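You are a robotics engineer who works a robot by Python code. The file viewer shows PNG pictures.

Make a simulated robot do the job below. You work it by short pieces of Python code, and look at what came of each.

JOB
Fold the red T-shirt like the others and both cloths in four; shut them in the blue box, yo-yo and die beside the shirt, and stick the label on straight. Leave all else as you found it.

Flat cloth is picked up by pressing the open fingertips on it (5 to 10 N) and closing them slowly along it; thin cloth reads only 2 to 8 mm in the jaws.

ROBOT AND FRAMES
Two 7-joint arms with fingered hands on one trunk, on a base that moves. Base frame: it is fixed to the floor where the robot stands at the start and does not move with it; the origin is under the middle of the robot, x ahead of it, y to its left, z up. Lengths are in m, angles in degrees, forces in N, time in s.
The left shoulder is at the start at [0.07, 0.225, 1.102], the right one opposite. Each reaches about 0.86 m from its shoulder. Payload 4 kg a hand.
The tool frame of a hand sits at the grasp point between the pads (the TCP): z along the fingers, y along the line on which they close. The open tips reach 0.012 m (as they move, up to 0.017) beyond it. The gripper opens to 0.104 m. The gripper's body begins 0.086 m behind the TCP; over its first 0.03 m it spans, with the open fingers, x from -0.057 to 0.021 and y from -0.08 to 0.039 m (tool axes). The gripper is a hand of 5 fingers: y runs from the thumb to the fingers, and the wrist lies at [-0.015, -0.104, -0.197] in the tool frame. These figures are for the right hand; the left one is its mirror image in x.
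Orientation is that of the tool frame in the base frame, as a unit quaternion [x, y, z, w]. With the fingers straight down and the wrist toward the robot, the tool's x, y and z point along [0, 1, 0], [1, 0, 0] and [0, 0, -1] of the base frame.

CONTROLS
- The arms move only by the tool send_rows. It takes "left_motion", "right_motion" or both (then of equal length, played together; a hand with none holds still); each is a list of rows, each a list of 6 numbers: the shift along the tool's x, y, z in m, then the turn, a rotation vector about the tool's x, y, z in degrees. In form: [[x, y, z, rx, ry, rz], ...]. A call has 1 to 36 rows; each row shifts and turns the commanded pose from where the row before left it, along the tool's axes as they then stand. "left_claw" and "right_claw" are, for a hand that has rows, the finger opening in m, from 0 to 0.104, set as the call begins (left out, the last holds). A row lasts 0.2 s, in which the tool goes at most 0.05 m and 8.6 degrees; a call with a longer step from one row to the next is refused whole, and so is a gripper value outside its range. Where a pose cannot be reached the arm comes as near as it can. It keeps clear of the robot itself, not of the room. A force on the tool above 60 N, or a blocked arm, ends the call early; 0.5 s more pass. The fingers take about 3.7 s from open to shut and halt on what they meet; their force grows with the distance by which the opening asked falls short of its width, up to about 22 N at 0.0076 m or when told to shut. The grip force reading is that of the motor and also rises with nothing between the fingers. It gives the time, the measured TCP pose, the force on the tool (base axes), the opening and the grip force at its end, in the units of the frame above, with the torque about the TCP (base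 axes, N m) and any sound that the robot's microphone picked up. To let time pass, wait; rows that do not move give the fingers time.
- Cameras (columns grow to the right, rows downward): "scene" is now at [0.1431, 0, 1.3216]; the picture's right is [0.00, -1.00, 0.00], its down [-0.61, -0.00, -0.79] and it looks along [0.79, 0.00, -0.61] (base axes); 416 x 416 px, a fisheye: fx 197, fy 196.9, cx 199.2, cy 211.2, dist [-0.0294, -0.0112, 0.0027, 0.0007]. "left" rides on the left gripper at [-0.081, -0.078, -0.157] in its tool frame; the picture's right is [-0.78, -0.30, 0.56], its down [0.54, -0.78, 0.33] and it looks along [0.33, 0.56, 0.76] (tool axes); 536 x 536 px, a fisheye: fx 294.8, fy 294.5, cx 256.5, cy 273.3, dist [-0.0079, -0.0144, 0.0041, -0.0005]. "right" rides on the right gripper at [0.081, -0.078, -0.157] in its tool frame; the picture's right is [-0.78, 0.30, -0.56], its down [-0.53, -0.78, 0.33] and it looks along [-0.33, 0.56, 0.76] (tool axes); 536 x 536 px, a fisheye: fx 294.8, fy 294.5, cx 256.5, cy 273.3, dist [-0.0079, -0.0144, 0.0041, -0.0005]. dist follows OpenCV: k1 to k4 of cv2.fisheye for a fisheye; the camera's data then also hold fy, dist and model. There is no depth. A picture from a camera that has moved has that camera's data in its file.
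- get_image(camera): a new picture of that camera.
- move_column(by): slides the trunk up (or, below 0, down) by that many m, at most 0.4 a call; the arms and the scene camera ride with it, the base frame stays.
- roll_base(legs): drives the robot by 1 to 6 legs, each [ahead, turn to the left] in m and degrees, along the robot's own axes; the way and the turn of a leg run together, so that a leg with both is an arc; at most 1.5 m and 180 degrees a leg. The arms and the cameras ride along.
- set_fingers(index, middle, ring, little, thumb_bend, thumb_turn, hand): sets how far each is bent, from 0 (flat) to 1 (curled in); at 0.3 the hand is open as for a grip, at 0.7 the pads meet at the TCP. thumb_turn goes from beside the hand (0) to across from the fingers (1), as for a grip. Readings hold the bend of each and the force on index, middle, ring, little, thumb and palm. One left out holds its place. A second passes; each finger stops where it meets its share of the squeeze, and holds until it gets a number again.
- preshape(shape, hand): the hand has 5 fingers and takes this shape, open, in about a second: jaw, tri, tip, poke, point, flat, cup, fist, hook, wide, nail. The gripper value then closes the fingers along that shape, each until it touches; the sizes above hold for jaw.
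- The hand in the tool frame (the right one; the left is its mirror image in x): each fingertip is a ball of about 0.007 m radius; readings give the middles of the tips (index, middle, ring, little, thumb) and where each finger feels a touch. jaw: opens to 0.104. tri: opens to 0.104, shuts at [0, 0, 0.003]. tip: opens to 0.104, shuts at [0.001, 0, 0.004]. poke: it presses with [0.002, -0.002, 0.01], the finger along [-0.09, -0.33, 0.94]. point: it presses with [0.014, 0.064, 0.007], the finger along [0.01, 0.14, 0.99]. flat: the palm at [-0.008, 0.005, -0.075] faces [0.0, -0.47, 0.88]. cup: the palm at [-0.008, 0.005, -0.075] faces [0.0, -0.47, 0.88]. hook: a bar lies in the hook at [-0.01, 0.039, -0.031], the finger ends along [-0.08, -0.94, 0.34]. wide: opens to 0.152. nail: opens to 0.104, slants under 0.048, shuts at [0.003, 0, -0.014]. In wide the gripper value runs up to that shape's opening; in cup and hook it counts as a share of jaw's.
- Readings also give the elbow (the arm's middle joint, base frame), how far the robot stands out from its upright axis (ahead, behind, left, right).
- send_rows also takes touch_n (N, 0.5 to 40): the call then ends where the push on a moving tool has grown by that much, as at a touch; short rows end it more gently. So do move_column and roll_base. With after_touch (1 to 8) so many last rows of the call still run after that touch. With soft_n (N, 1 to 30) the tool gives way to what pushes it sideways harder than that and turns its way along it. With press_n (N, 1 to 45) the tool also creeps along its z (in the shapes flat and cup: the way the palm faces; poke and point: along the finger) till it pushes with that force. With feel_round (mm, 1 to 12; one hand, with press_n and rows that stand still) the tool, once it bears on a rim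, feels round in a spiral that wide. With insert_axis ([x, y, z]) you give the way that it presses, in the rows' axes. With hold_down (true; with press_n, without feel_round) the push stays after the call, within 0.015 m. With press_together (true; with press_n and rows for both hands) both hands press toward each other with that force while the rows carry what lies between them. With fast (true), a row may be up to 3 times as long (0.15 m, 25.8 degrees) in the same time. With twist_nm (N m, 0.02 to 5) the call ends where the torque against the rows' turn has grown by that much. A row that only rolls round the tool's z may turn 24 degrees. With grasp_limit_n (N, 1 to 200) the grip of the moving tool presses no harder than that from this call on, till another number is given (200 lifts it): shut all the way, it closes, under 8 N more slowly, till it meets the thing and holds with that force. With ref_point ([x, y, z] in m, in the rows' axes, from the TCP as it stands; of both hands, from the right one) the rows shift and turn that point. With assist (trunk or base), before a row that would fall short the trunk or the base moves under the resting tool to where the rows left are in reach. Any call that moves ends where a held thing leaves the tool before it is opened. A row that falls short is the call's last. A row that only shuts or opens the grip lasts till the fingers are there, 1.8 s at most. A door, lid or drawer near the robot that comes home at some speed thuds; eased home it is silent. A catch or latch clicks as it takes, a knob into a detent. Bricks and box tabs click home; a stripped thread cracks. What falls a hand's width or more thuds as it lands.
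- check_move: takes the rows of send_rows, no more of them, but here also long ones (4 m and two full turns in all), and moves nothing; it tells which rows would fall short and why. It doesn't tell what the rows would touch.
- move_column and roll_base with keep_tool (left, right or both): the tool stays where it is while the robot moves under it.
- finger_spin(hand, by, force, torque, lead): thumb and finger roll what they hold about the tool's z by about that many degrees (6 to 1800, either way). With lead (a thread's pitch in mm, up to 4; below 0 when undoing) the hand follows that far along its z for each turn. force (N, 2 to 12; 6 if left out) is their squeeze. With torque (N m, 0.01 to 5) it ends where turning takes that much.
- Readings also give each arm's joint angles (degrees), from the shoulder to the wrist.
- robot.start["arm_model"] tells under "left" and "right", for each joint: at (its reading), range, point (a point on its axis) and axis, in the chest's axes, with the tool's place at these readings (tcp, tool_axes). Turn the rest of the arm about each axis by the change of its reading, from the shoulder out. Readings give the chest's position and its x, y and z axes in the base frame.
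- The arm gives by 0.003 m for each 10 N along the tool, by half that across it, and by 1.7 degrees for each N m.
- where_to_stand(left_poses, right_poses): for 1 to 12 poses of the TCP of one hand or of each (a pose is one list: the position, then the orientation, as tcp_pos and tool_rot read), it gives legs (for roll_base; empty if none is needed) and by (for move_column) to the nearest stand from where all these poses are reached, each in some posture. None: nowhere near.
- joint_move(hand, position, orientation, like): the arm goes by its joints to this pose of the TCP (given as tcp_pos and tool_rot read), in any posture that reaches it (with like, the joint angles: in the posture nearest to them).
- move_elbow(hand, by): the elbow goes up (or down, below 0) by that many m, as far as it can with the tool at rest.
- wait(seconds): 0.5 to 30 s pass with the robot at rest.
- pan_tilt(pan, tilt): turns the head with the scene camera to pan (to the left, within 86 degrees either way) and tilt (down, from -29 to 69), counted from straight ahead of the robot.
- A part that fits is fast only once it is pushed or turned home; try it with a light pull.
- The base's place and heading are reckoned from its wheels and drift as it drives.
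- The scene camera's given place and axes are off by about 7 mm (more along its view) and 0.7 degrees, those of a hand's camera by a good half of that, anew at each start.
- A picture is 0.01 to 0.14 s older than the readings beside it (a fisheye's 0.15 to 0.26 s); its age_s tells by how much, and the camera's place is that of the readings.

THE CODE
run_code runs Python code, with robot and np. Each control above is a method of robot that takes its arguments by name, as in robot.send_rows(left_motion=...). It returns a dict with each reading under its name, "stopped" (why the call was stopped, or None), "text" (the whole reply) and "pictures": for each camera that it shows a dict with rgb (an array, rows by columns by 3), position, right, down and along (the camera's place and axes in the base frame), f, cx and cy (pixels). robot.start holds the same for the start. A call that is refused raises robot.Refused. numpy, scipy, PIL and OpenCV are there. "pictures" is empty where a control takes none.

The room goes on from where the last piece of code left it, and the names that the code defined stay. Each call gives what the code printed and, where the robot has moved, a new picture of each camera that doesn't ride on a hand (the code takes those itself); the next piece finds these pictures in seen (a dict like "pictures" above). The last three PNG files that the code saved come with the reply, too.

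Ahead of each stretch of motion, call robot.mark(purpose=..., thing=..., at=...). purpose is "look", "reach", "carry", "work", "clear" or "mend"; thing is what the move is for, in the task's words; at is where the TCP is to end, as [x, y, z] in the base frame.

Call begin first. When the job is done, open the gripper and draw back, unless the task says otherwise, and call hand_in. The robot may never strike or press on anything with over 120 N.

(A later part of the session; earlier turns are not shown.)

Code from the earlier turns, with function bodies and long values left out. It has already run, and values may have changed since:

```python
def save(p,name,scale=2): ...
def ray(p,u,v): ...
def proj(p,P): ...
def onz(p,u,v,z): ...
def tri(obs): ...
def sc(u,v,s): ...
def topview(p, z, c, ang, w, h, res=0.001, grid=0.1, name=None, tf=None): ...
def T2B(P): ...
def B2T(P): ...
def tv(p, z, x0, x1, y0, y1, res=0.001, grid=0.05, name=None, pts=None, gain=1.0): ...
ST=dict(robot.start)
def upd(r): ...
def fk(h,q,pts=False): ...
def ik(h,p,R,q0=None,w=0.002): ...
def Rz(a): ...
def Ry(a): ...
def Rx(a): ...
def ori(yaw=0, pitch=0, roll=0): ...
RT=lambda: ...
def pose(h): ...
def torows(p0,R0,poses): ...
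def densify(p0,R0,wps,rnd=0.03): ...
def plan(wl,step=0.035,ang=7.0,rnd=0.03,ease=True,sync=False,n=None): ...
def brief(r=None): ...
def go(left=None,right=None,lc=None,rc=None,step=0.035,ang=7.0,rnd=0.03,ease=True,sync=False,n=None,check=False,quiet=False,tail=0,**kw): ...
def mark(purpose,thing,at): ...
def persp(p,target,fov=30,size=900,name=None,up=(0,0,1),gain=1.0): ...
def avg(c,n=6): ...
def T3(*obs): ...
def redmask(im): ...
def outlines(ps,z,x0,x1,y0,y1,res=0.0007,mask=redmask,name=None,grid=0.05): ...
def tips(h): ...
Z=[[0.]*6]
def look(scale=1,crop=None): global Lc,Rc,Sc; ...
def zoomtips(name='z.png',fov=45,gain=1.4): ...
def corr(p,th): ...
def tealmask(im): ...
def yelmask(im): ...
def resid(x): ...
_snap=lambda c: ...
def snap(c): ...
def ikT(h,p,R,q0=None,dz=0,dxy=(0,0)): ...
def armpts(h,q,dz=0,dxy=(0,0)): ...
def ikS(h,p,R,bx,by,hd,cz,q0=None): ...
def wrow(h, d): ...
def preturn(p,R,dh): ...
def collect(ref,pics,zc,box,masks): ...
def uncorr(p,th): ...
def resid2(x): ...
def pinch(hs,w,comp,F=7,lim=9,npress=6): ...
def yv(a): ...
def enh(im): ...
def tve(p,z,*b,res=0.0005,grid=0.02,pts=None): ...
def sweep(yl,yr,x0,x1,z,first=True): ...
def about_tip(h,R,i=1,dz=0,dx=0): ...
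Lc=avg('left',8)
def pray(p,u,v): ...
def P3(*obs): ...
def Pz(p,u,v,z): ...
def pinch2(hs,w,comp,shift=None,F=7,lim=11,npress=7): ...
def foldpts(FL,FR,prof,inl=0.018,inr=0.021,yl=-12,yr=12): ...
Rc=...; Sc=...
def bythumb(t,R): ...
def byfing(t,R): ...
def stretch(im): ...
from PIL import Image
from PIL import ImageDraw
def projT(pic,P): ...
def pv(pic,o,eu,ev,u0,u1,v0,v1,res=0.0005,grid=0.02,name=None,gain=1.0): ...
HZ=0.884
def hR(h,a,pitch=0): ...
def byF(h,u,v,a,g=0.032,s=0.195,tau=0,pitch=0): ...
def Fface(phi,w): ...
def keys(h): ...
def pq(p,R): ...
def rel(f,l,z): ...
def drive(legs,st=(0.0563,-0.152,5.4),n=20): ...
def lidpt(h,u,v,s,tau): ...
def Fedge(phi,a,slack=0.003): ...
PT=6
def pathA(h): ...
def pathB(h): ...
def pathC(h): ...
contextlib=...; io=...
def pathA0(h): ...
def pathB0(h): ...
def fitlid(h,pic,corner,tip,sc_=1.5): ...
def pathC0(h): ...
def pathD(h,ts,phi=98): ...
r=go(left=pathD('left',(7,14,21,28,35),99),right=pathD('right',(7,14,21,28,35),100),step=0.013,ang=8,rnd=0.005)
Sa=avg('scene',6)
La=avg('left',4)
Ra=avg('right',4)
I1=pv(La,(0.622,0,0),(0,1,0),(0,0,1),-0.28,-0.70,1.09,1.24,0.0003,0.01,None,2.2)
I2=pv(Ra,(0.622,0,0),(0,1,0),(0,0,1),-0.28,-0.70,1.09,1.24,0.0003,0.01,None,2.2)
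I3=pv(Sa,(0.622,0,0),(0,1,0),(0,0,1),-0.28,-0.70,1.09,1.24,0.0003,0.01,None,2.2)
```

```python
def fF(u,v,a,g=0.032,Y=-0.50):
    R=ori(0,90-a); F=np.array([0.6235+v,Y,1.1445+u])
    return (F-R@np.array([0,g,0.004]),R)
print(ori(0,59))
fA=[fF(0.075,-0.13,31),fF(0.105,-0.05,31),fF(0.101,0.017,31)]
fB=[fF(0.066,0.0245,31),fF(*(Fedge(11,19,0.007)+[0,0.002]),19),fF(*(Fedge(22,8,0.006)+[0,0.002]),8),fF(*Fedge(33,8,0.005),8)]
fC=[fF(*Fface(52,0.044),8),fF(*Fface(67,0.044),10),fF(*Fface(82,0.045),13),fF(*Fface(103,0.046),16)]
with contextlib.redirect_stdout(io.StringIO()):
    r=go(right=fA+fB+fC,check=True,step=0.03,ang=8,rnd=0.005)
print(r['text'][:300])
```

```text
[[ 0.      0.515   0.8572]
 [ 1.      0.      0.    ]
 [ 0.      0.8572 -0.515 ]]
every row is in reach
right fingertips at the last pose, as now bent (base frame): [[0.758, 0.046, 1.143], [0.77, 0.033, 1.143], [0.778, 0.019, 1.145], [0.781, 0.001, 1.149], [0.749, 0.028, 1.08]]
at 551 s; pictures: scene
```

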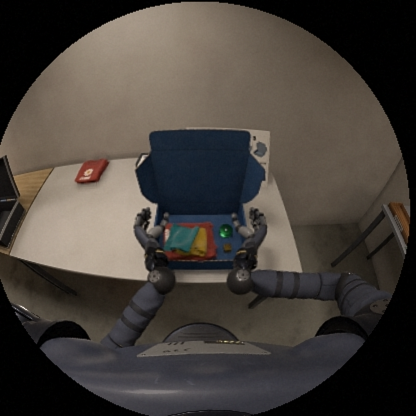

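```python
mark('reach','blue box front flap',tuple(fA[-1][0]))
Lpre=byF('left',0.068,-0.125,18,pitch=PT,s=0.19)
r=go(left=[Lpre],right=fA,step=0.03,ang=7,rnd=0.02)
print(tips('right'))
look()
```

```text
> left joints allow a turn about the tool's z of: [290.0, -100.0]
 > right joints allow a turn about the tool's z of: [100.0, -20.0]
l [ 0.4852 -0.2809  1.0749] z [ 0.94 -0.31 -0.11] y [ 0.31  0.95 -0.03] F [-3.9 -2.6  0.5] w 0.0499 gf 0.1 ff [0.0, 0.1, 0.0, 0.0, 0.0, 0.1] q [ -6  17 -24 124 -53 -56 147]
r [ 0.6207 -0.4992  1.2193] z [ 0.86  0.   -0.52] y [0.52 0.   0.86] F [-2.4 -1.7  3.4] w 0.0499 gf 0.1 ff [0.0, 0.1, 0.1, 0.0, 0.1, 0.0] q [  62   20  -71  103  154   75 -102]
t 555.1 chest [-0.0468 -0.4818  1.3086] hd 0.0
[[ 0.6405 -0.4931  1.2447]
 [ 0.6403 -0.51    1.2446]
 [ 0.6378 -0.5256  1.2479]
 [ 0.628  -0.5413  1.2549]
 [ 0.6063 -0.4993  1.19  ]]
at 555 s; pictures: scene, h.png
```

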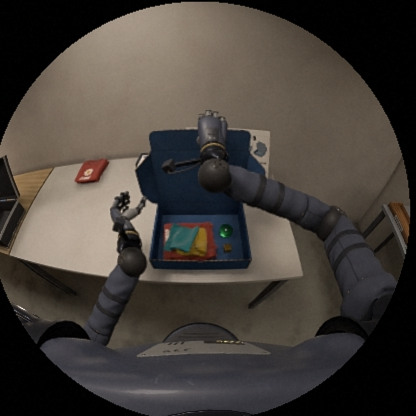

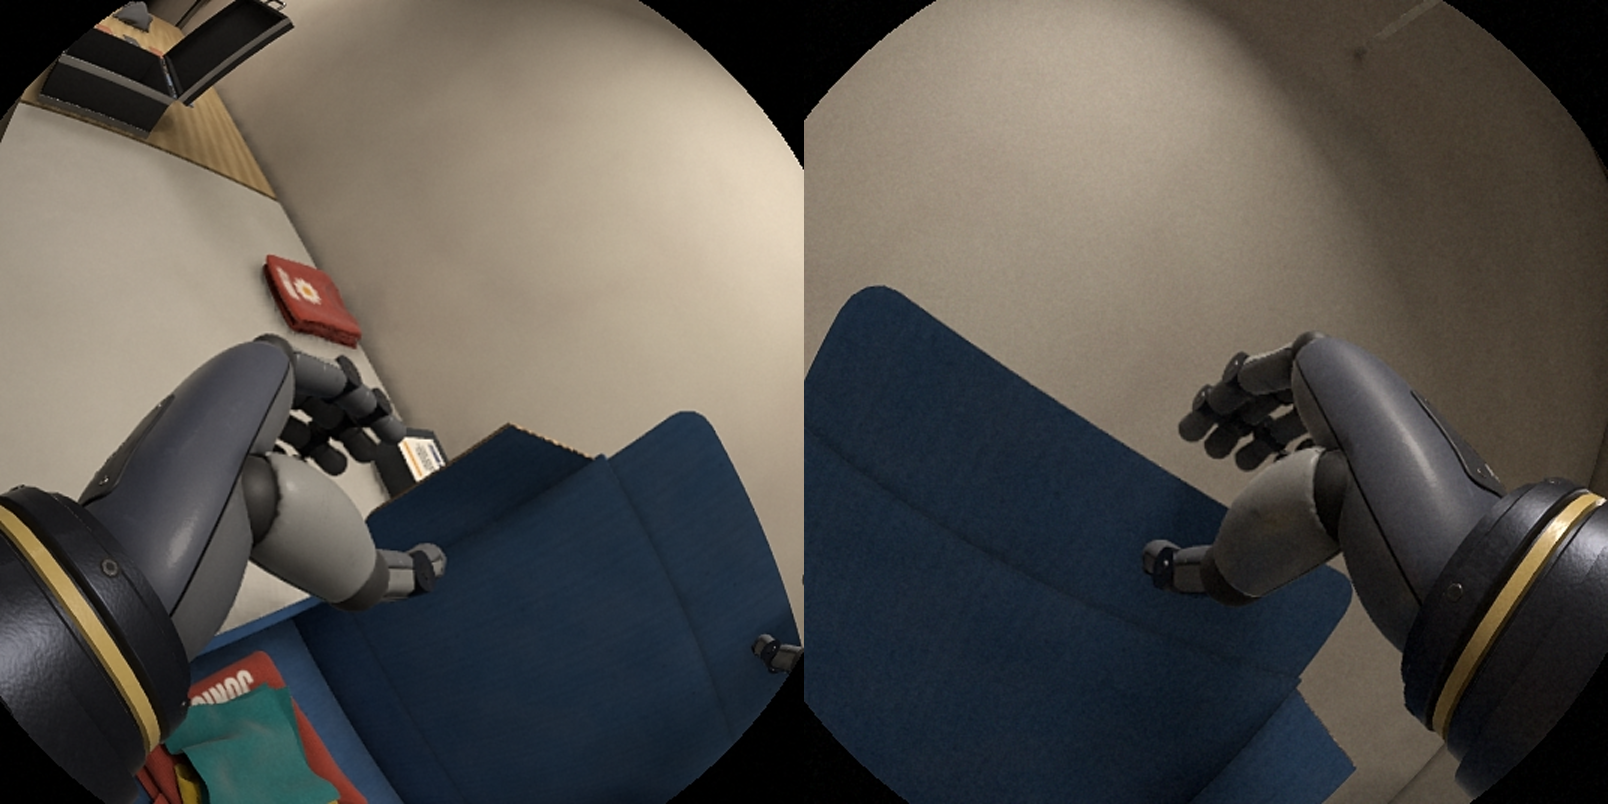

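```python
mark('work','blue box front flap',tuple(fC[-1][0]))
r=go(right=fB+fC[:1],step=0.008,ang=3,rnd=0.005)
print(tips('right'))
look()
```

```text
> right_touch: [[0.0078, 0.0352, -0.025], -, -, [-0.0459, 0.0336, -0.0255], -]
 > right joints allow a turn about the tool's z of: [110.0, -110.0]
l [ 0.4836 -0.2805  1.0762] z [ 0.95 -0.31 -0.1 ] y [ 0.3   0.95 -0.03] F [-2.9 -1.1 -1.1] w 0.0499 gf 0.1 ff [0.0, 0.0, 0.1, 0.0, 0.0, 0.1] q [ -6  16 -24 124 -53 -56 147]
r [ 0.5837 -0.5     1.1516] z [ 0.99 -0.   -0.13] y [0.13 0.01 0.99] F [-2.1 -2.9  9. ] w 0.0499 gf 0.0 ff [1.7, 0.0, 0.0, 5.3, 0.1, 0.0] q [ 51  21 -83  94 112  77 -78]
t 559.6 chest [-0.0489 -0.4815  1.3087] hd 0.0
[[ 0.5928 -0.4928  1.1833]
 [ 0.5916 -0.5106  1.1826]
 [ 0.5873 -0.5264  1.1841]
 [ 0.5756 -0.5429  1.191 ]
 [ 0.582  -0.5002  1.1193]]
at 560 s; pictures: scene, h.png
```

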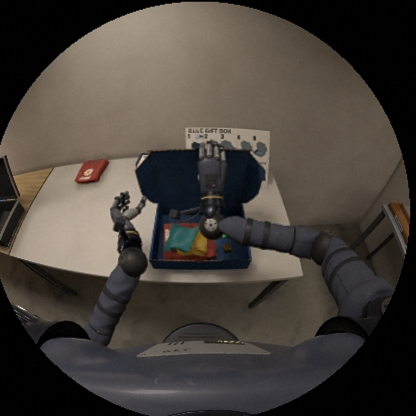

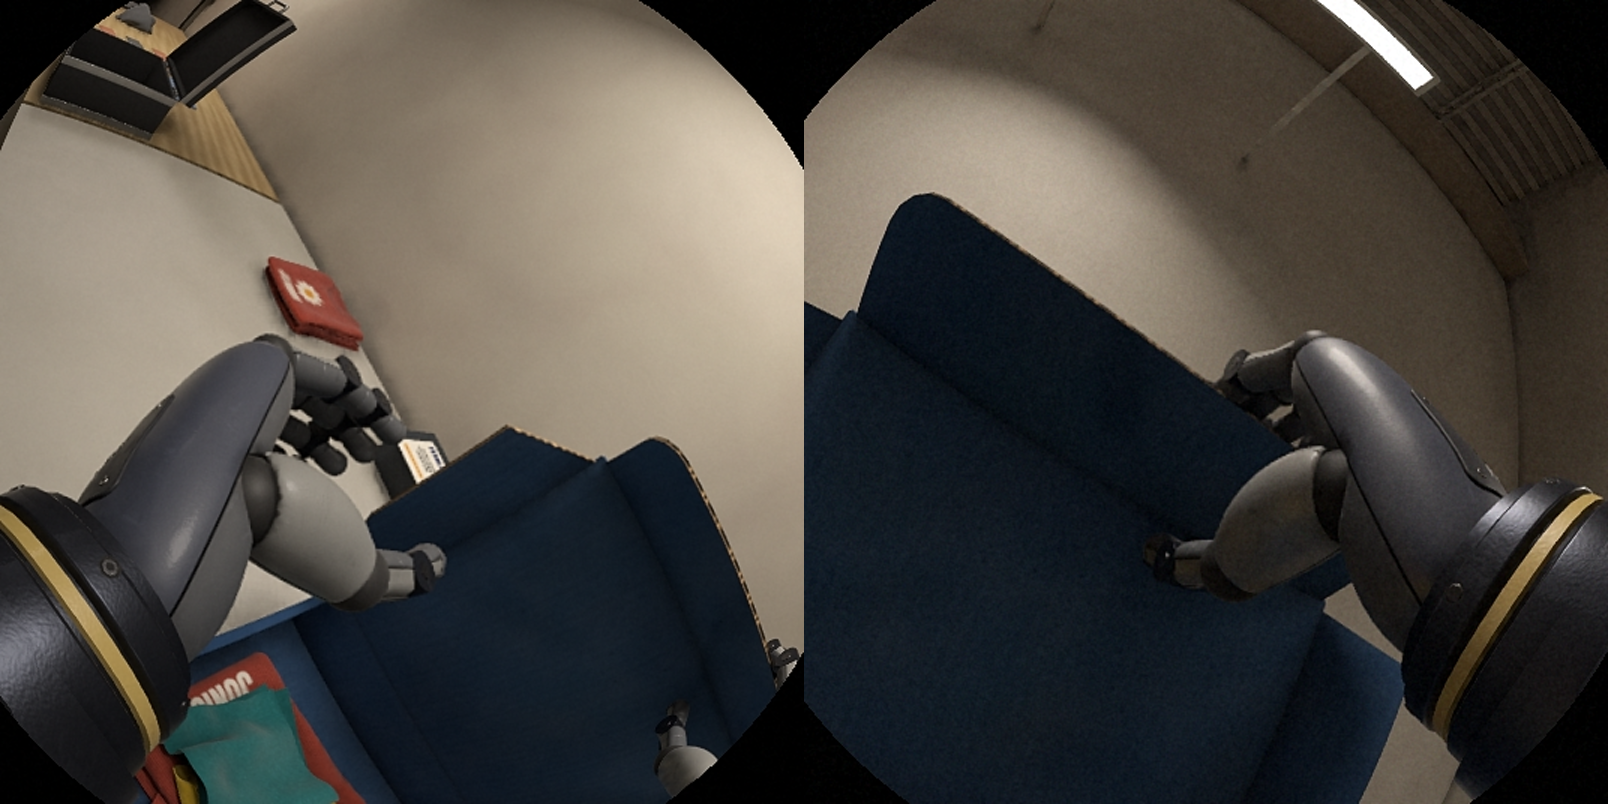

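```python
r=go(right=fC[1:],step=0.009,ang=3,rnd=0.005)
print(tips('right'))
look()
```

```text
> right_touch: [[0.0066, 0.0291, 0.0062], [-0.0104, 0.0292, 0.006], [-0.0268, 0.0278, 0.003], -, -]
 > right joints allow a turn about the tool's z of: [100.0, -110.0]
l [ 0.4841 -0.2805  1.0759] z [ 0.95 -0.31 -0.11] y [ 0.3   0.95 -0.03] F [-3.5 -1.1 -0.7] w 0.0499 gf 0.0 ff [0.1, 0.0, 0.0, 0.0, 0.0, 0.0] q [ -6  16 -24 124 -53 -56 147]
r [ 0.5643 -0.4996  1.1133] z [ 0.96  0.   -0.26] y [ 0.26 -0.01  0.96] F [-2.3 -3.3 10.5] w 0.0516 gf 0.0 ff [3.3, 2.9, 0.9, 0.0, 0.0, 0.0] q [ 47  22 -82  98 116  78 -81]
t 561.5 chest [-0.0482 -0.4815  1.3089] hd 0.0
[[ 0.577  -0.4935  1.1448]
 [ 0.5772 -0.5105  1.1441]
 [ 0.5728 -0.5266  1.1454]
 [ 0.5615 -0.5419  1.149 ]
 [ 0.5581 -0.4994  1.0806]]
at 561 s; pictures: scene, h.png
```

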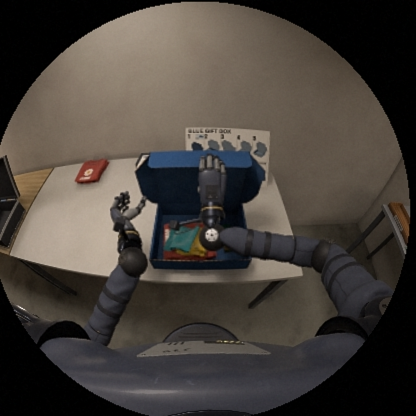

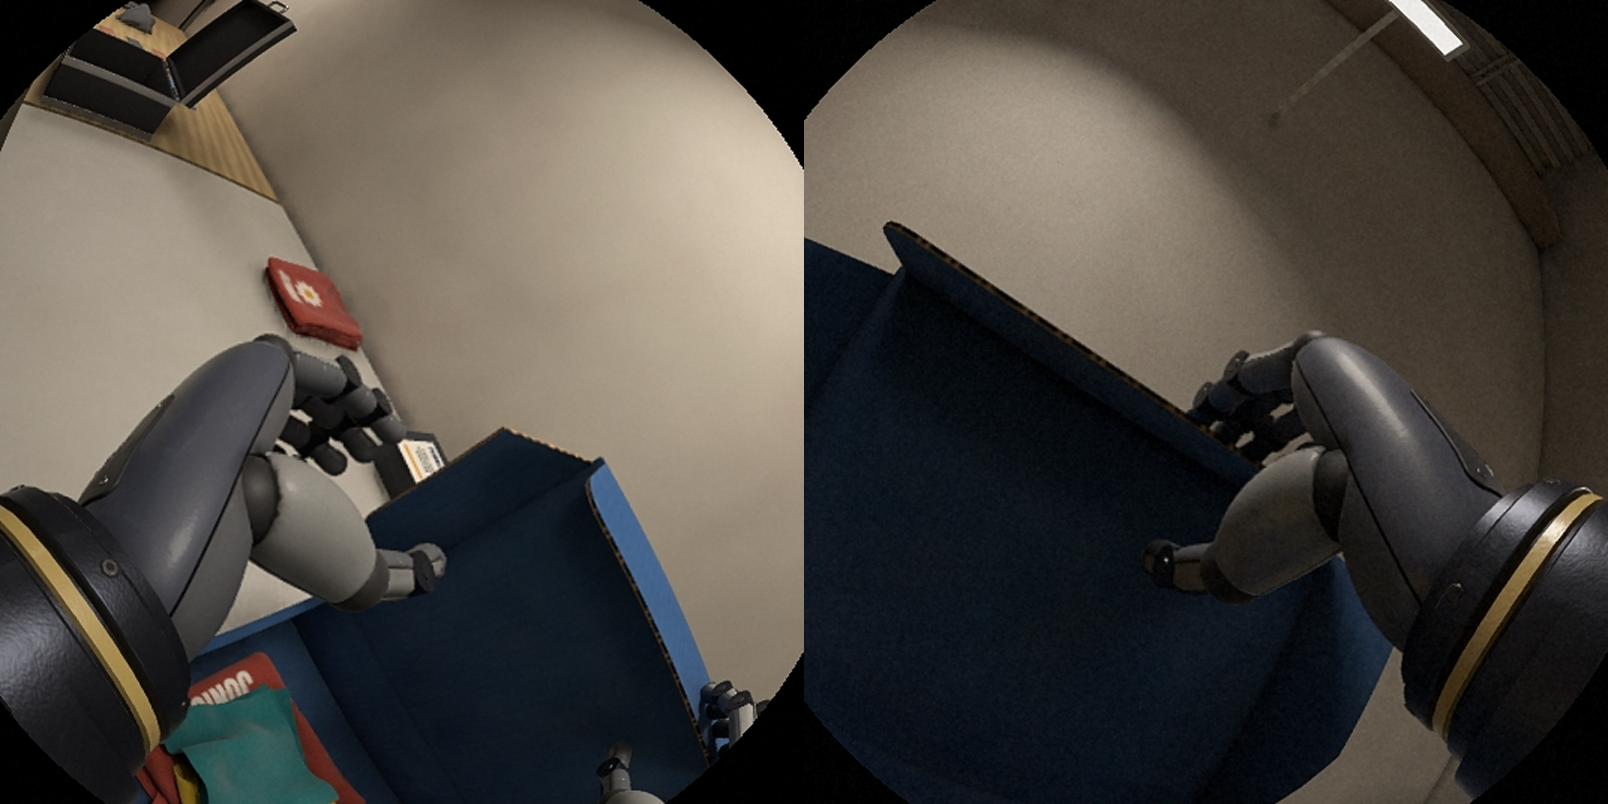

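```python
BOX={'o':np.array([0.622,-0.4855,HZ]),'yaw':-0.63}
def bp(s,y,v,tau):  # lid point: s along lid, y across, v outward normal
    t=np.radians(tau); return BOX['o']+Rz(BOX['yaw'])@np.array([-s*np.sin(t)+v*np.cos(t),y,s*np.cos(t)+v*np.sin(t)])
def lidlines(tau,pL,pR,pF):
    L=[]; hw=0.1665; S=0.261
    L.append([bp(0,hw,0,tau),bp(S,hw,0,tau),bp(S,-hw,0,tau),bp(0,-hw,0,tau),bp(0,hw,0,tau)])
    for sg,ph in ((1,pL),(-1,pR)):
        c,s_=np.cos(np.radians(ph)),np.sin(np.radians(ph))
        L.append([bp(s,sg*(hw+w*c),-w*s_,tau) for w,s in ((0,0.003),(0.014,0.005),(0.024,0.013),(0.036,0.026),(0.046,0.041),(0.06,0.072),(0.074,0.113),(0.074,0.229),(0,0.255))])
    c,s_=np.cos(np.radians(pF)),np.sin(np.radians(pF))
    L.append([bp(S+w*c,y,-w*s_,tau) for w,y in ((0,0.162),(0.055,0.162),(0.069,0.156),(0.075,0.142),(0.075,-0.142),(0.069,-0.156),(0.055,-0.162),(0,-0.162))])
    L.append([bp(0,0.170,0,90),bp(0.259,0.170,0,90),bp(0.259,-0.170,0,90),bp(0,-0.170,0,90)])
    return L
def ov(pic,tau,pL,pR,pF,scale=1.5,gain=1.8):
    im=255*np.clip(np.asarray(pic['rgb'],float)/255,0,1)**(1/gain)
    I=Image.fromarray(im.astype(np.uint8)); I=I.resize((int(I.width*scale),int(I.height*scale)),Image.BICUBIC); d=ImageDraw.Draw(I)
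    for ln,col in zip(lidlines(tau,pL,pR,pF),('yellow','red','red','lime','white')):
        ln=np.array(ln); P=np.vstack([np.linspace(ln[i],ln[i+1],12) for i in range(len(ln)-1)])
        uv=(projT(pic,P)+0.5)*scale-0.5
        d.line([tuple(x) for x in uv],fill=col,width=1)
    return np.array(I)
Image.fromarray(np.hstack([ov(Lc,1,53,55,98),ov(Rc,1,53,55,98)])).save('a.png')
fD=[fF(*Fface(85,0.046),14),fF(*Fface(68,0.046),12),fF(*Fface(52,0.047),12),fF(0.06,-0.075,14),fF(0.055,-0.135,18)]
Rpre=byF('right',0.068,-0.125,18,pitch=PT,s=0.19)
with contextlib.redirect_stdout(io.StringIO()):
    r=go(right=fD+[Rpre],check=True,step=0.02,ang=7,rnd=0.01)
print(r['text'][:300])
```

```text
every row is in reach
right fingertips at the last pose, as now bent (base frame): [[0.86, -0.174, 1.076], [0.859, -0.175, 1.059], [0.854, -0.18, 1.044], [0.848, -0.192, 1.03], [0.8, -0.144, 1.073]]
at 561 s; pictures: scene, a.png
```

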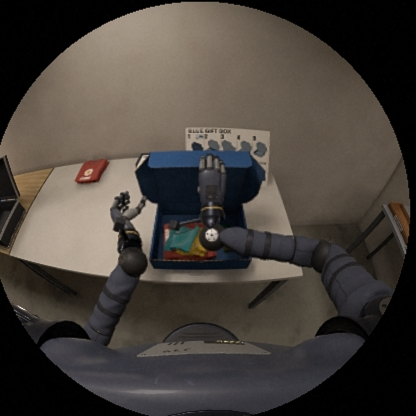

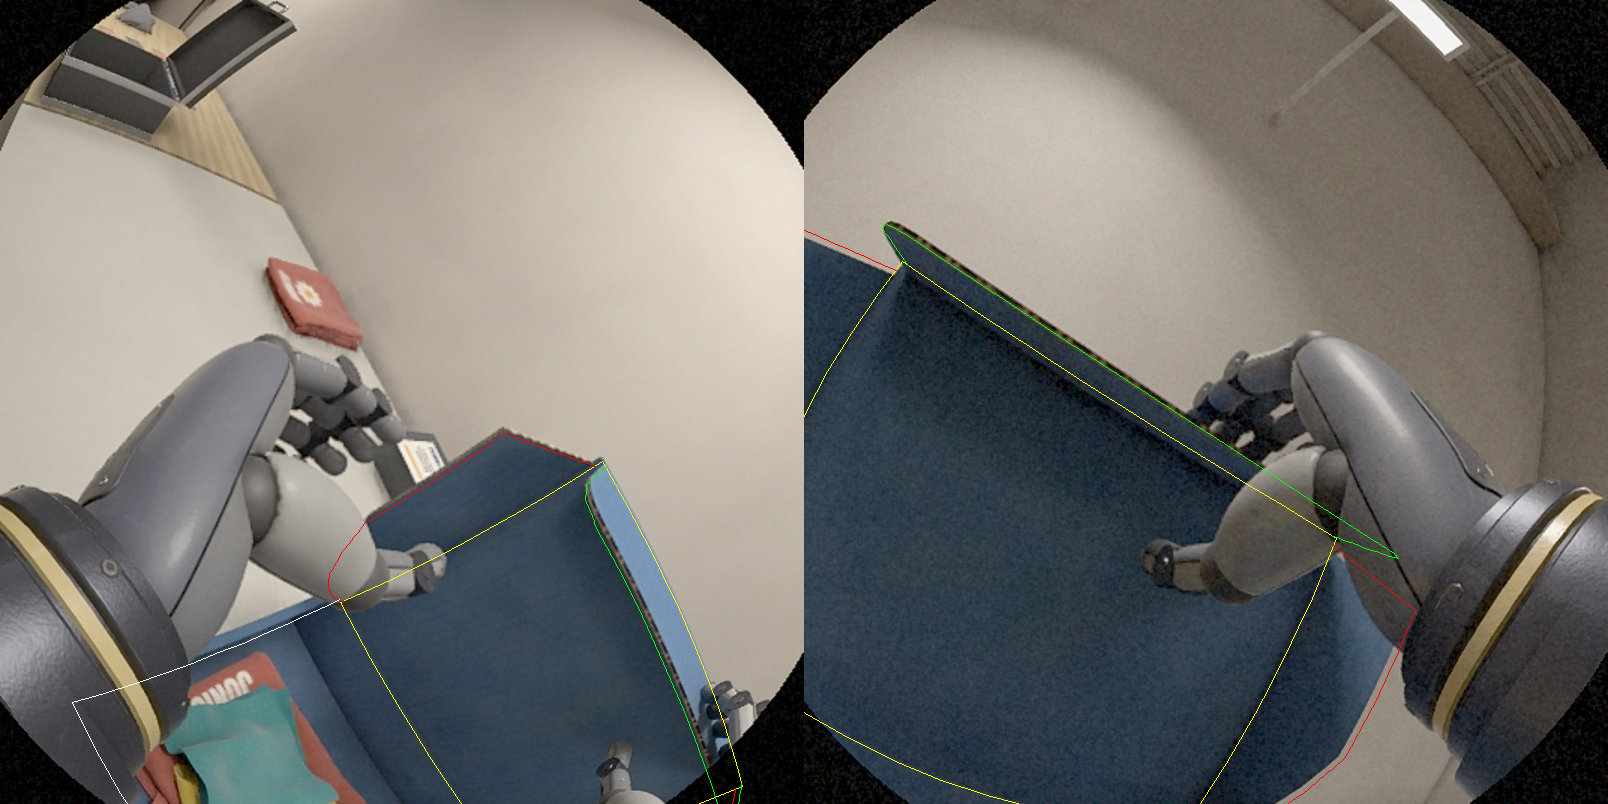

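```python
mark('clear','blue box front flap',tuple(fD[-1][0]))
r=go(right=fD+[Rpre],step=0.02,ang=7,rnd=0.01)
look()
Image.fromarray(np.hstack([ov(Lc,1,53,55,56),ov(Rc,1,53,55,56)])).save('h.png')
```

```text
> right joints allow a turn about the tool's z of: [40.0, -230.0]
l [ 0.4852 -0.2809  1.0754] z [ 0.95 -0.31 -0.11] y [ 0.3   0.95 -0.03] F [-3.4  0.5  0.6] w 0.0499 gf 0.1 ff [0.0, 0.1, 0.0, 0.0, 0.0, 0.1] q [ -6  16 -24 124 -53 -56 147]
r [ 0.4829 -0.6918  1.0718] z [ 0.94  0.31 -0.11] y [ 0.31 -0.95 -0.04] F [-1.8 -3.   3. ] w 0.0496 gf 0.0 ff [0.0, 0.0, 0.0, 0.1, 0.1, 0.1] q [ 19  44 -57 125 136  83  -7]
t 566.5 chest [-0.0469 -0.4819  1.3086] hd 0.0
at 567 s; pictures: scene, h.png
```

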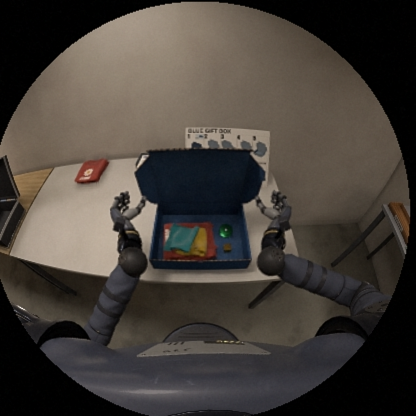

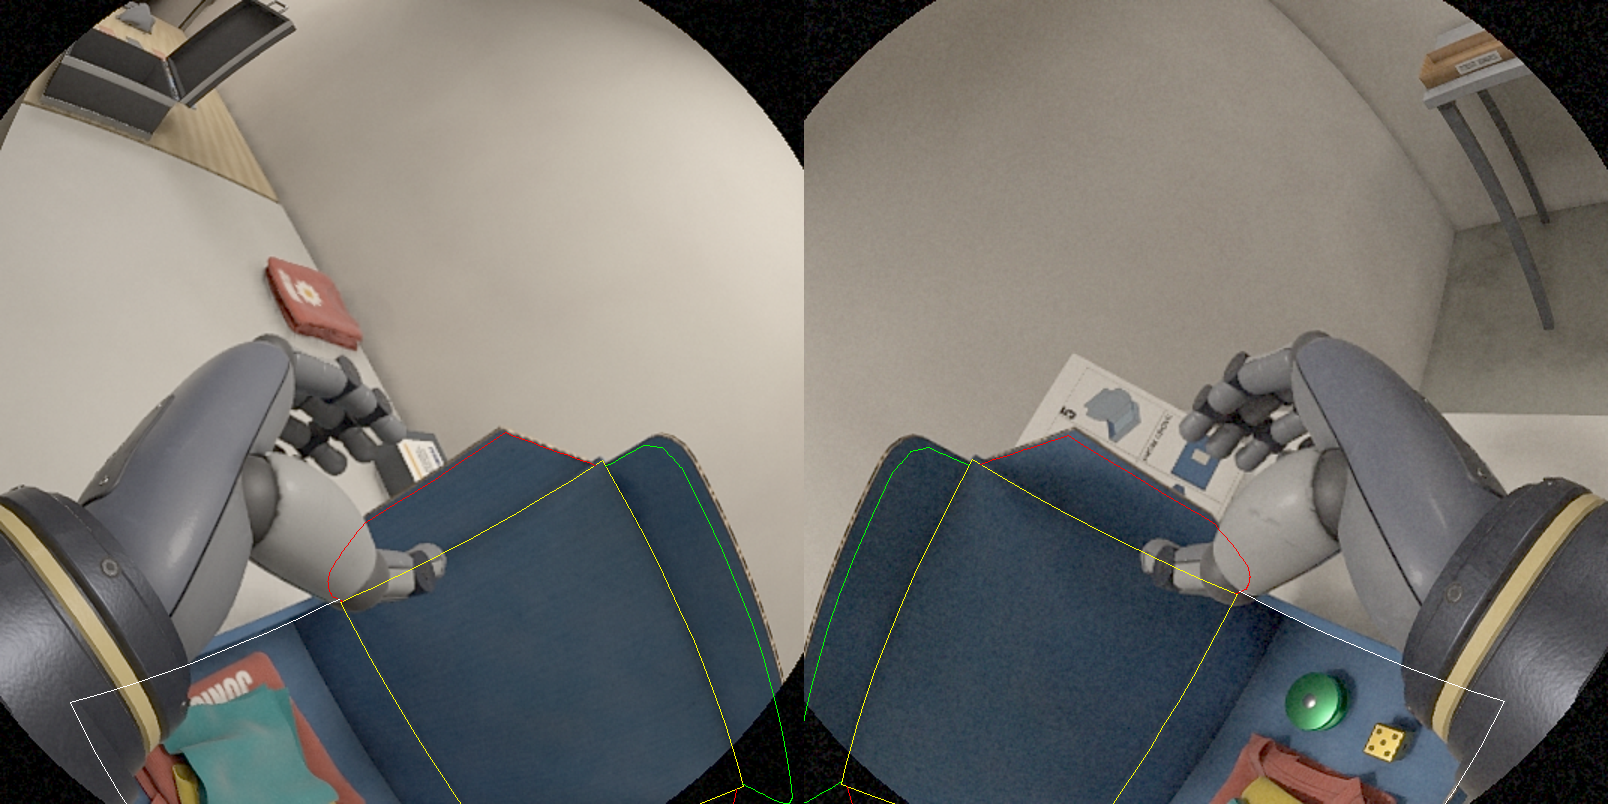

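```python
AA=10; SS=0.192
def pinchpose(h,tau,phi=101,w=0.040):
    ph=np.radians(phi); R=hR(h,AA,PT)
    P=lidpt(h,w*np.cos(ph),-w*np.sin(ph),SS,tau)+np.array([0,0.002*np.sin(np.radians(tau)),0])
    return (P-R@np.array([0,0,0.004]),R)
def hook(h): return [byF(h,0.066,-0.055,12,s=SS,pitch=PT),byF(h,0.052,-0.028,AA,s=SS,pitch=PT),byF(h,*Fface(62,0.042),AA,s=SS,pitch=PT)]
ts=(0,10,20,30,40,48,55)
with contextlib.redirect_stdout(io.StringIO()):
    r=go(left=hook('left')+[pinchpose('left',t) for t in ts],right=hook('right')+[pinchpose('right',t) for t in ts],check=True,step=0.016,ang=7,rnd=0.005)
print(r['text'][:300]); print(hook('left')[-1][0],pinchpose('left',0)[0],pinchpose('left',55)[0])
```

```text
every row is in reach
left fingertips at the last pose, as now bent (base frame): [[0.527, 0.101, 0.968], [0.526, 0.1, 0.951], [0.522, 0.096, 0.934], [0.509, 0.09, 0.921], [0.562, 0.046, 0.963]]
right fingertips at the last pose, as now bent (base frame): [[0.788, -0.174, 0.968], [0.787, -0.177, 0.9
[ 0.581  -0.3226  1.077 ] [ 0.5803 -0.3259  1.0764] [ 0.4398 -0.3243  0.9624]
at 567 s; pictures: scene
```

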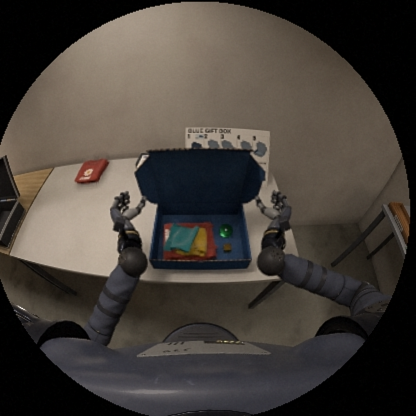

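```python
mark('mend','blue box side flaps',tuple(pinchpose('right',0)[0]))
r=go(left=hook('left')+[pinchpose('left',0)],right=hook('right')+[pinchpose('right',0)],step=0.016,ang=5,rnd=0.006)
mark('work','blue box side flaps',tuple(pinchpose('right',0)[0]))
r=robot.send_rows(left_motion=Z*2,right_motion=Z*2,left_claw=0.0,right_claw=0.0,grasp_limit_n=10); upd(r); brief(r)
print(tips('left'));print(tips('right'))
look()
Image.fromarray(np.hstack([ov(Lc,1,100,100,47),ov(Rc,1,100,100,47)])).save('h.png')
```

```text
> left_touch: [-, [0.0113, 0.0259, 0.0028], [0.0273, 0.0272, -0.0019], [0.0431, 0.0298, -0.0159], -]
 > right_touch: [-, -, -, [-0.0434, 0.0296, -0.0207], -]
 > left joints allow a turn about the tool's z of: [360.0, -30.0]
 > right joints allow a turn about the tool's z of: [60.0, -190.0]
l [ 0.58   -0.3264  1.0769] z [ 0.98 -0.18 -0.1 ] y [ 0.18  0.98 -0.02] F [-3.9  1.6  1.1] w 0.0502 gf 0.2 ff [0.0, 0.5, 0.5, 0.7, 0.0, 0.1] q [ 12   3 -27 102 -63 -61 150]
r [ 0.5767 -0.6447  1.0764] z [ 0.98  0.17 -0.11] y [ 0.17 -0.98 -0.01] F [-2.3 -4.7  3. ] w 0.0499 gf 0.1 ff [0.0, 0.0, 0.1, 0.9, 0.0, 0.0] q [ 31  25 -57 103 135  86 -13]
t 569.2 chest [-0.047  -0.4821  1.3092] hd 0.0
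 > left_mean force: [-3.83, -1.35, 0.39]
 > left_touch: [[-0.0062, 0.018, 0.0042], -, [0.0279, 0.018, -0.0001], -, [-0.0016, 0.0153, -0.0015]]
 > right_mean force: [2.05, -5.14, 2.65]
 > right_touch: [[0.006, 0.0183, 0.0033], [-0.0107, 0.0182, 0.0024], [-0.0273, 0.0195, -0.0003], -, [0.0023, 0.0148, -0.0011]]
 > left joints allow a turn about the tool's z of: [360.0, -30.0]
 > right joints allow a turn about the tool's z of: [60.0, -190.0]
l [ 0.5803 -0.3256  1.0764] z [ 0.98 -0.18 -0.1 ] y [ 0.18  0.98 -0.02] F [-3.2  2.8  0.1] w 0.0159 gf 9.7 ff [3.3, 0.2, 0.3, 0.0, 1.1, 0.0] q [ 12   3 -27 102 -63 -61 150]
r [ 0.5767 -0.645   1.0763] z [ 0.98  0.17 -0.11] y [ 0.17 -0.99 -0.01] F [-2.3 -6.   2.5] w 0.0168 gf 9.9 ff [2.4, 0.4, 0.6, 0.0, 1.0, 0.1] q [ 31  25 -57 103 135  86 -13]
t 574.6 chest [-0.0468 -0.4818  1.3091] hd 0.0
[[ 0.5884 -0.3036  1.081 ]
 [ 0.586  -0.3013  1.0635]
 [ 0.5821 -0.3006  1.0481]
 [ 0.5703 -0.2891  1.0347]
 [ 0.5796 -0.318   1.0778]]
[[ 0.5842 -0.6675  1.0818]
 [ 0.5824 -0.6689  1.065 ]
 [ 0.5777 -0.6698  1.0489]
 [ 0.5653 -0.6758  1.0347]
 [ 0.5775 -0.6531  1.0774]]
at 575 s; pictures: scene, h.png
```

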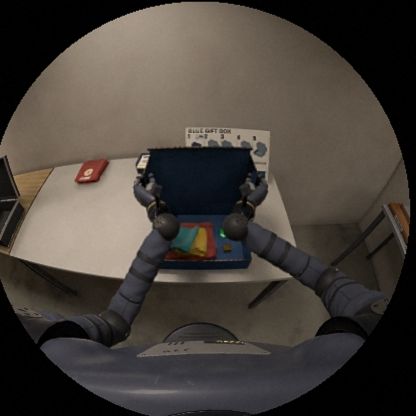

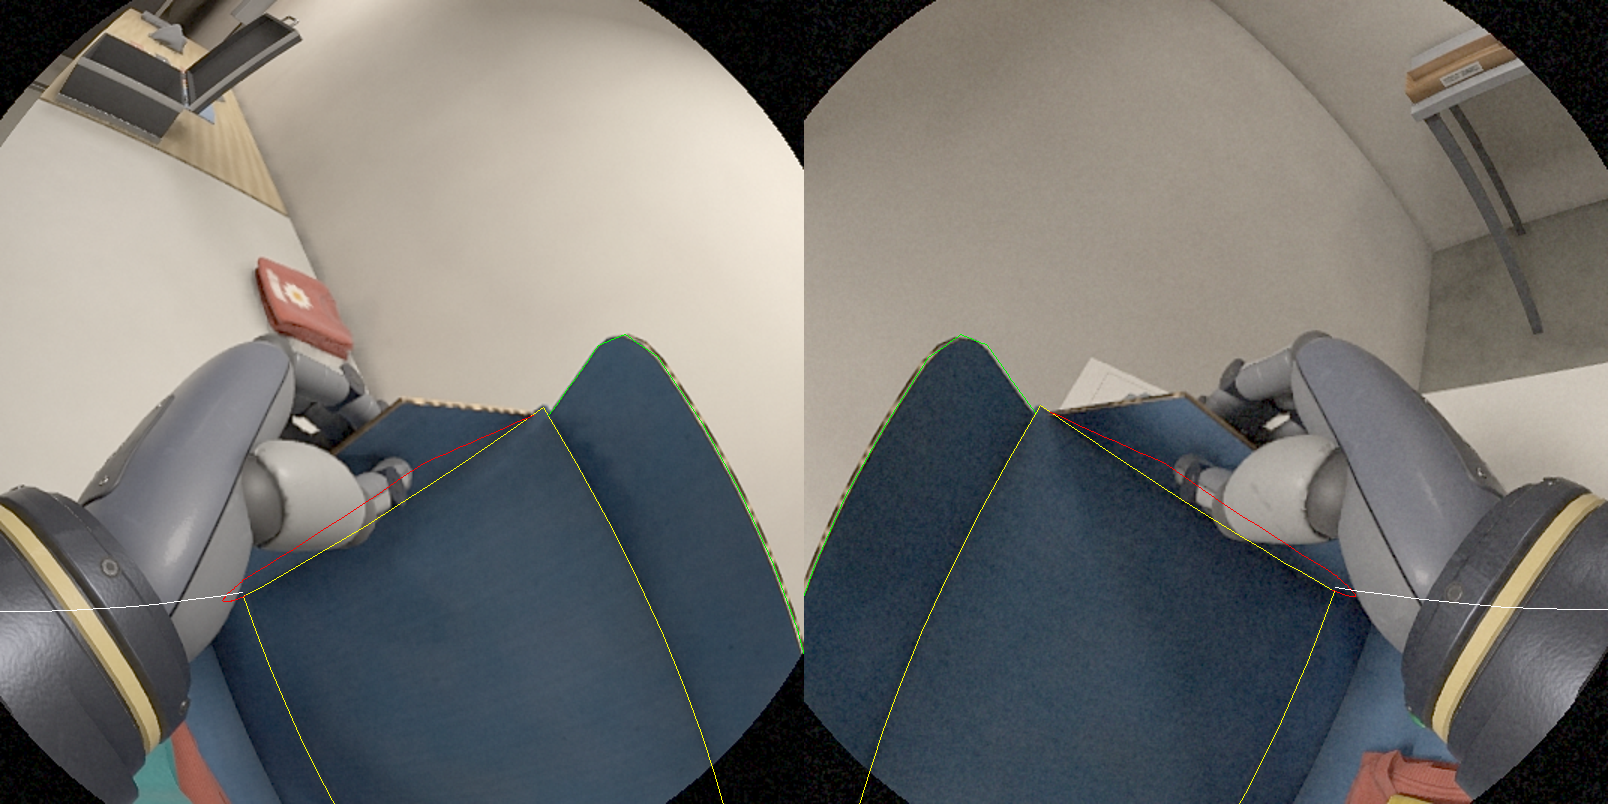

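```python
for h in ('left','right'): print(ST[h+'_bend'],ST[h+'_fingertips'],ST[h+'_finger forces'])
print(fitlid('left',Lc,(545,405),(399,399)),fitlid('right',Rc,(1039-804,405),(1181-804,394)))
def pinchpose(h,tau,phi=101,w=0.040,yo=0.0165):
    ph=np.radians(phi); R=hR(h,AA,PT)
    P=lidpt(h,w*np.cos(ph),-w*np.sin(ph),SS,tau)+np.array([0,0.002*np.sin(np.radians(tau)),0])
    return (P-R@np.array([0,yo,0.003]),R)
r=go(left=[pinchpose('left',0.5)],right=[pinchpose('right',0.5)],step=0.006,tail=2,lc=0.0,rc=0.0,grasp_limit_n=16)
for h in ('left','right'): print(ST[h+'_bend'],ST[h+'_fingertips'],ST[h+'_finger forces'])
look()
Image.fromarray(np.hstack([ov(Lc,1,100,100,47),ov(Rc,1,100,100,47)])).save('h.png')
```

```text
[0.58, 0.57, 0.57, 0.51, 0.76, 1.0] [[-0.0055, 0.023, 0.0036], [0.0121, 0.0252, 0.0026], [0.0278, 0.0256, 0.0002], [0.0423, 0.0352, -0.0121], [-0.0014, 0.0073, -0.0022]] [3.3, 0.2, 0.3, 0.0, 1.1, 0.0]
[0.58, 0.57, 0.57, 0.55, 0.75, 1.0] [[0.0062, 0.0234, 0.0028], [-0.0107, 0.0247, 0.0027], [-0.0272, 0.025, -0.0003], [-0.0427, 0.029, -0.0119], [0.0011, 0.0081, -0.0008]] [2.4, 0.4, 0.6, 0.0, 1.0, 0.1]
(array([ 0.4895, 79.1943]), array([ 0.9832, -0.0528, -0.2656,  0.1027])) (array([-0.2636, 78.8565]), array([-2.8719, -1.5393,  0.5944,  0.2175]))
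 > left_mean force: [-6.4, 1.57, 0.54]
 > left_touch: [[-0.0053, 0.0194, 0.0051], [0.0106, 0.0195, 0.0049], [0.0279, 0.0165, 0.0022], -, [-0.0005, 0.0134, -0.0033]]
 > right_mean force: [5.23, -7.51, 3.05]
 > right_touch: [[0.0057, 0.0191, 0.0037], [-0.0108, 0.0198, 0.0037], [-0.027, 0.0181, 0.0023], -, [0.001, 0.015, -0.0031]]
 > left joints allow a turn about the tool's z of: [360.0, -30.0]
 > right joints allow a turn about the tool's z of: [70.0, -190.0]
l [ 0.5769 -0.3399  1.0762] z [ 0.98 -0.17 -0.1 ] y [ 0.17  0.99 -0.01] F [-3.4  5.4  0.4] w 0.0154 gf 16.2 ff [9.7, 2.0, 1.1, 0.1, 6.8, 0.0] q [ 12   1 -29 101 -65 -62 150]
r [ 0.574  -0.6307  1.076 ] z [ 0.98  0.17 -0.1 ] y [ 0.17 -0.99 -0.02] F [-1.6 -8.9  3.1] w 0.0171 gf 16.3 ff [7.8, 2.4, 1.2, 0.0, 6.5, 0.0] q [ 31  23 -58 102 134  88 -12]
t 576.5 chest [-0.0468 -0.4817  1.3092] hd 0.0
[0.58, 0.58, 0.58, 0.54, 0.74, 1.0] [[-0.0054, 0.0225, 0.004], [0.0109, 0.0242, 0.0025], [0.0275, 0.0237, 0.0004], [0.0419, 0.031, -0.0117], [-0.0009, 0.0083, -0.0007]] [9.7, 2.0, 1.1, 0.1, 6.8, 0.0]
[0.58, 0.57, 0.58, 0.6, 0.74, 1.0] [[0.0062, 0.0234, 0.0028], [-0.0107, 0.0241, 0.0031], [-0.0281, 0.0231, 0.0004], [-0.0421, 0.0227, -0.0112], [0.0011, 0.0073, -0.0013]] [7.8, 2.4, 1.2, 0.0, 6.5, 0.0]
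at 576 s; pictures: scene, h.png
```

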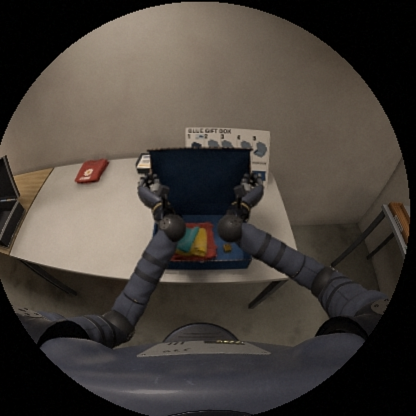

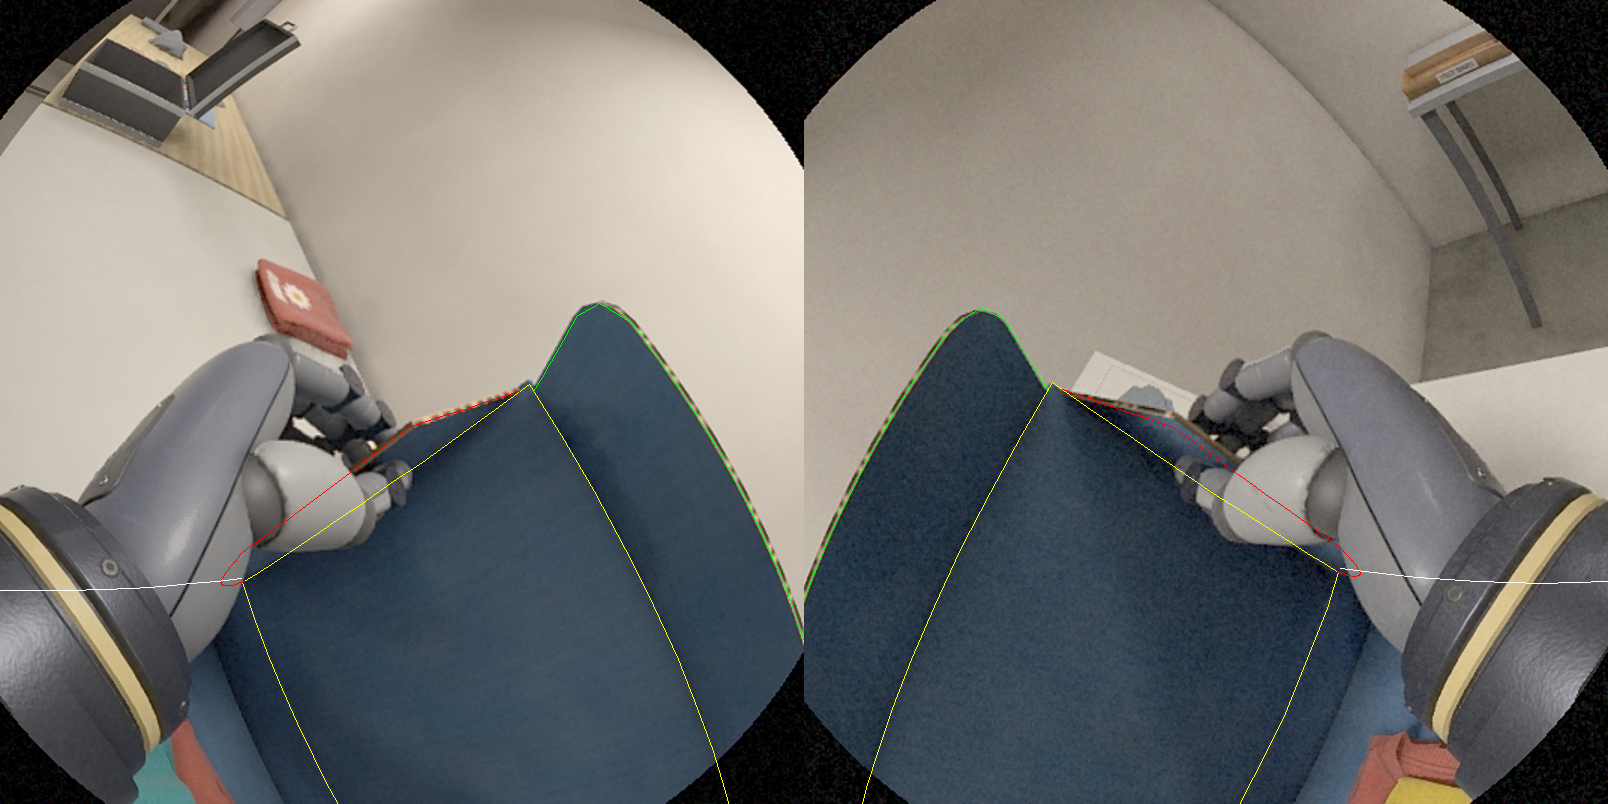

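```python
mark('work','blue box lid',tuple(pinchpose('right',55)[0]))
ts=(6,12,18,24,30)
r=go(left=[pinchpose('left',t,101) for t in ts],right=[pinchpose('right',t,104) for t in ts],step=0.011,rnd=0.005,tail=2)
look()
Image.fromarray(np.hstack([ov(Lc,30,100,100,47),ov(Rc,30,100,100,47)])).save('h.png')
Image.fromarray(ov(Sc,30,100,100,47,3)[300:950,300:950]).save('a.png')
```

```text
> left_mean force: [-4.46, 2.25, 2.05]
 > left_touch: [[-0.007, 0.0199, 0.0046], [0.0111, 0.0177, 0.0041], [0.0269, 0.0149, 0.0023], -, [-0.0014, 0.0128, -0.0027]]
 > right_mean force: [4.57, -6.06, 4.14]
 > right_touch: [[0.0061, 0.0197, 0.0048], [-0.0113, 0.017, 0.0057], -, -, [0.0012, 0.0127, -0.0028]]
 > left joints allow a turn about the tool's z of: [260.0, -50.0]
 > right joints allow a turn about the tool's z of: [70.0, -190.0]
l [ 0.4873 -0.3428  1.0325] z [ 0.98 -0.17 -0.1 ] y [ 0.17  0.98 -0.02] F [-1.6  4.6  2.3] w 0.0165 gf 16.1 ff [9.6, 0.7, 0.9, 0.1, 6.5, 0.1] q [ -3   5 -33 110 -74 -64 158]
r [ 0.4846 -0.6253  1.0323] z [ 0.98  0.17 -0.1 ] y [ 0.17 -0.99 -0.02] F [-0.9 -7.3  4. ] w 0.0162 gf 16.0 ff [9.0, 1.5, 0.2, 0.0, 6.3, 0.0] q [ 20  26 -64 111 124  94  -8]
t 579.8 chest [-0.047  -0.4817  1.3085] hd 0.0
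at 580 s; pictures: scene, h.png, a.png
```

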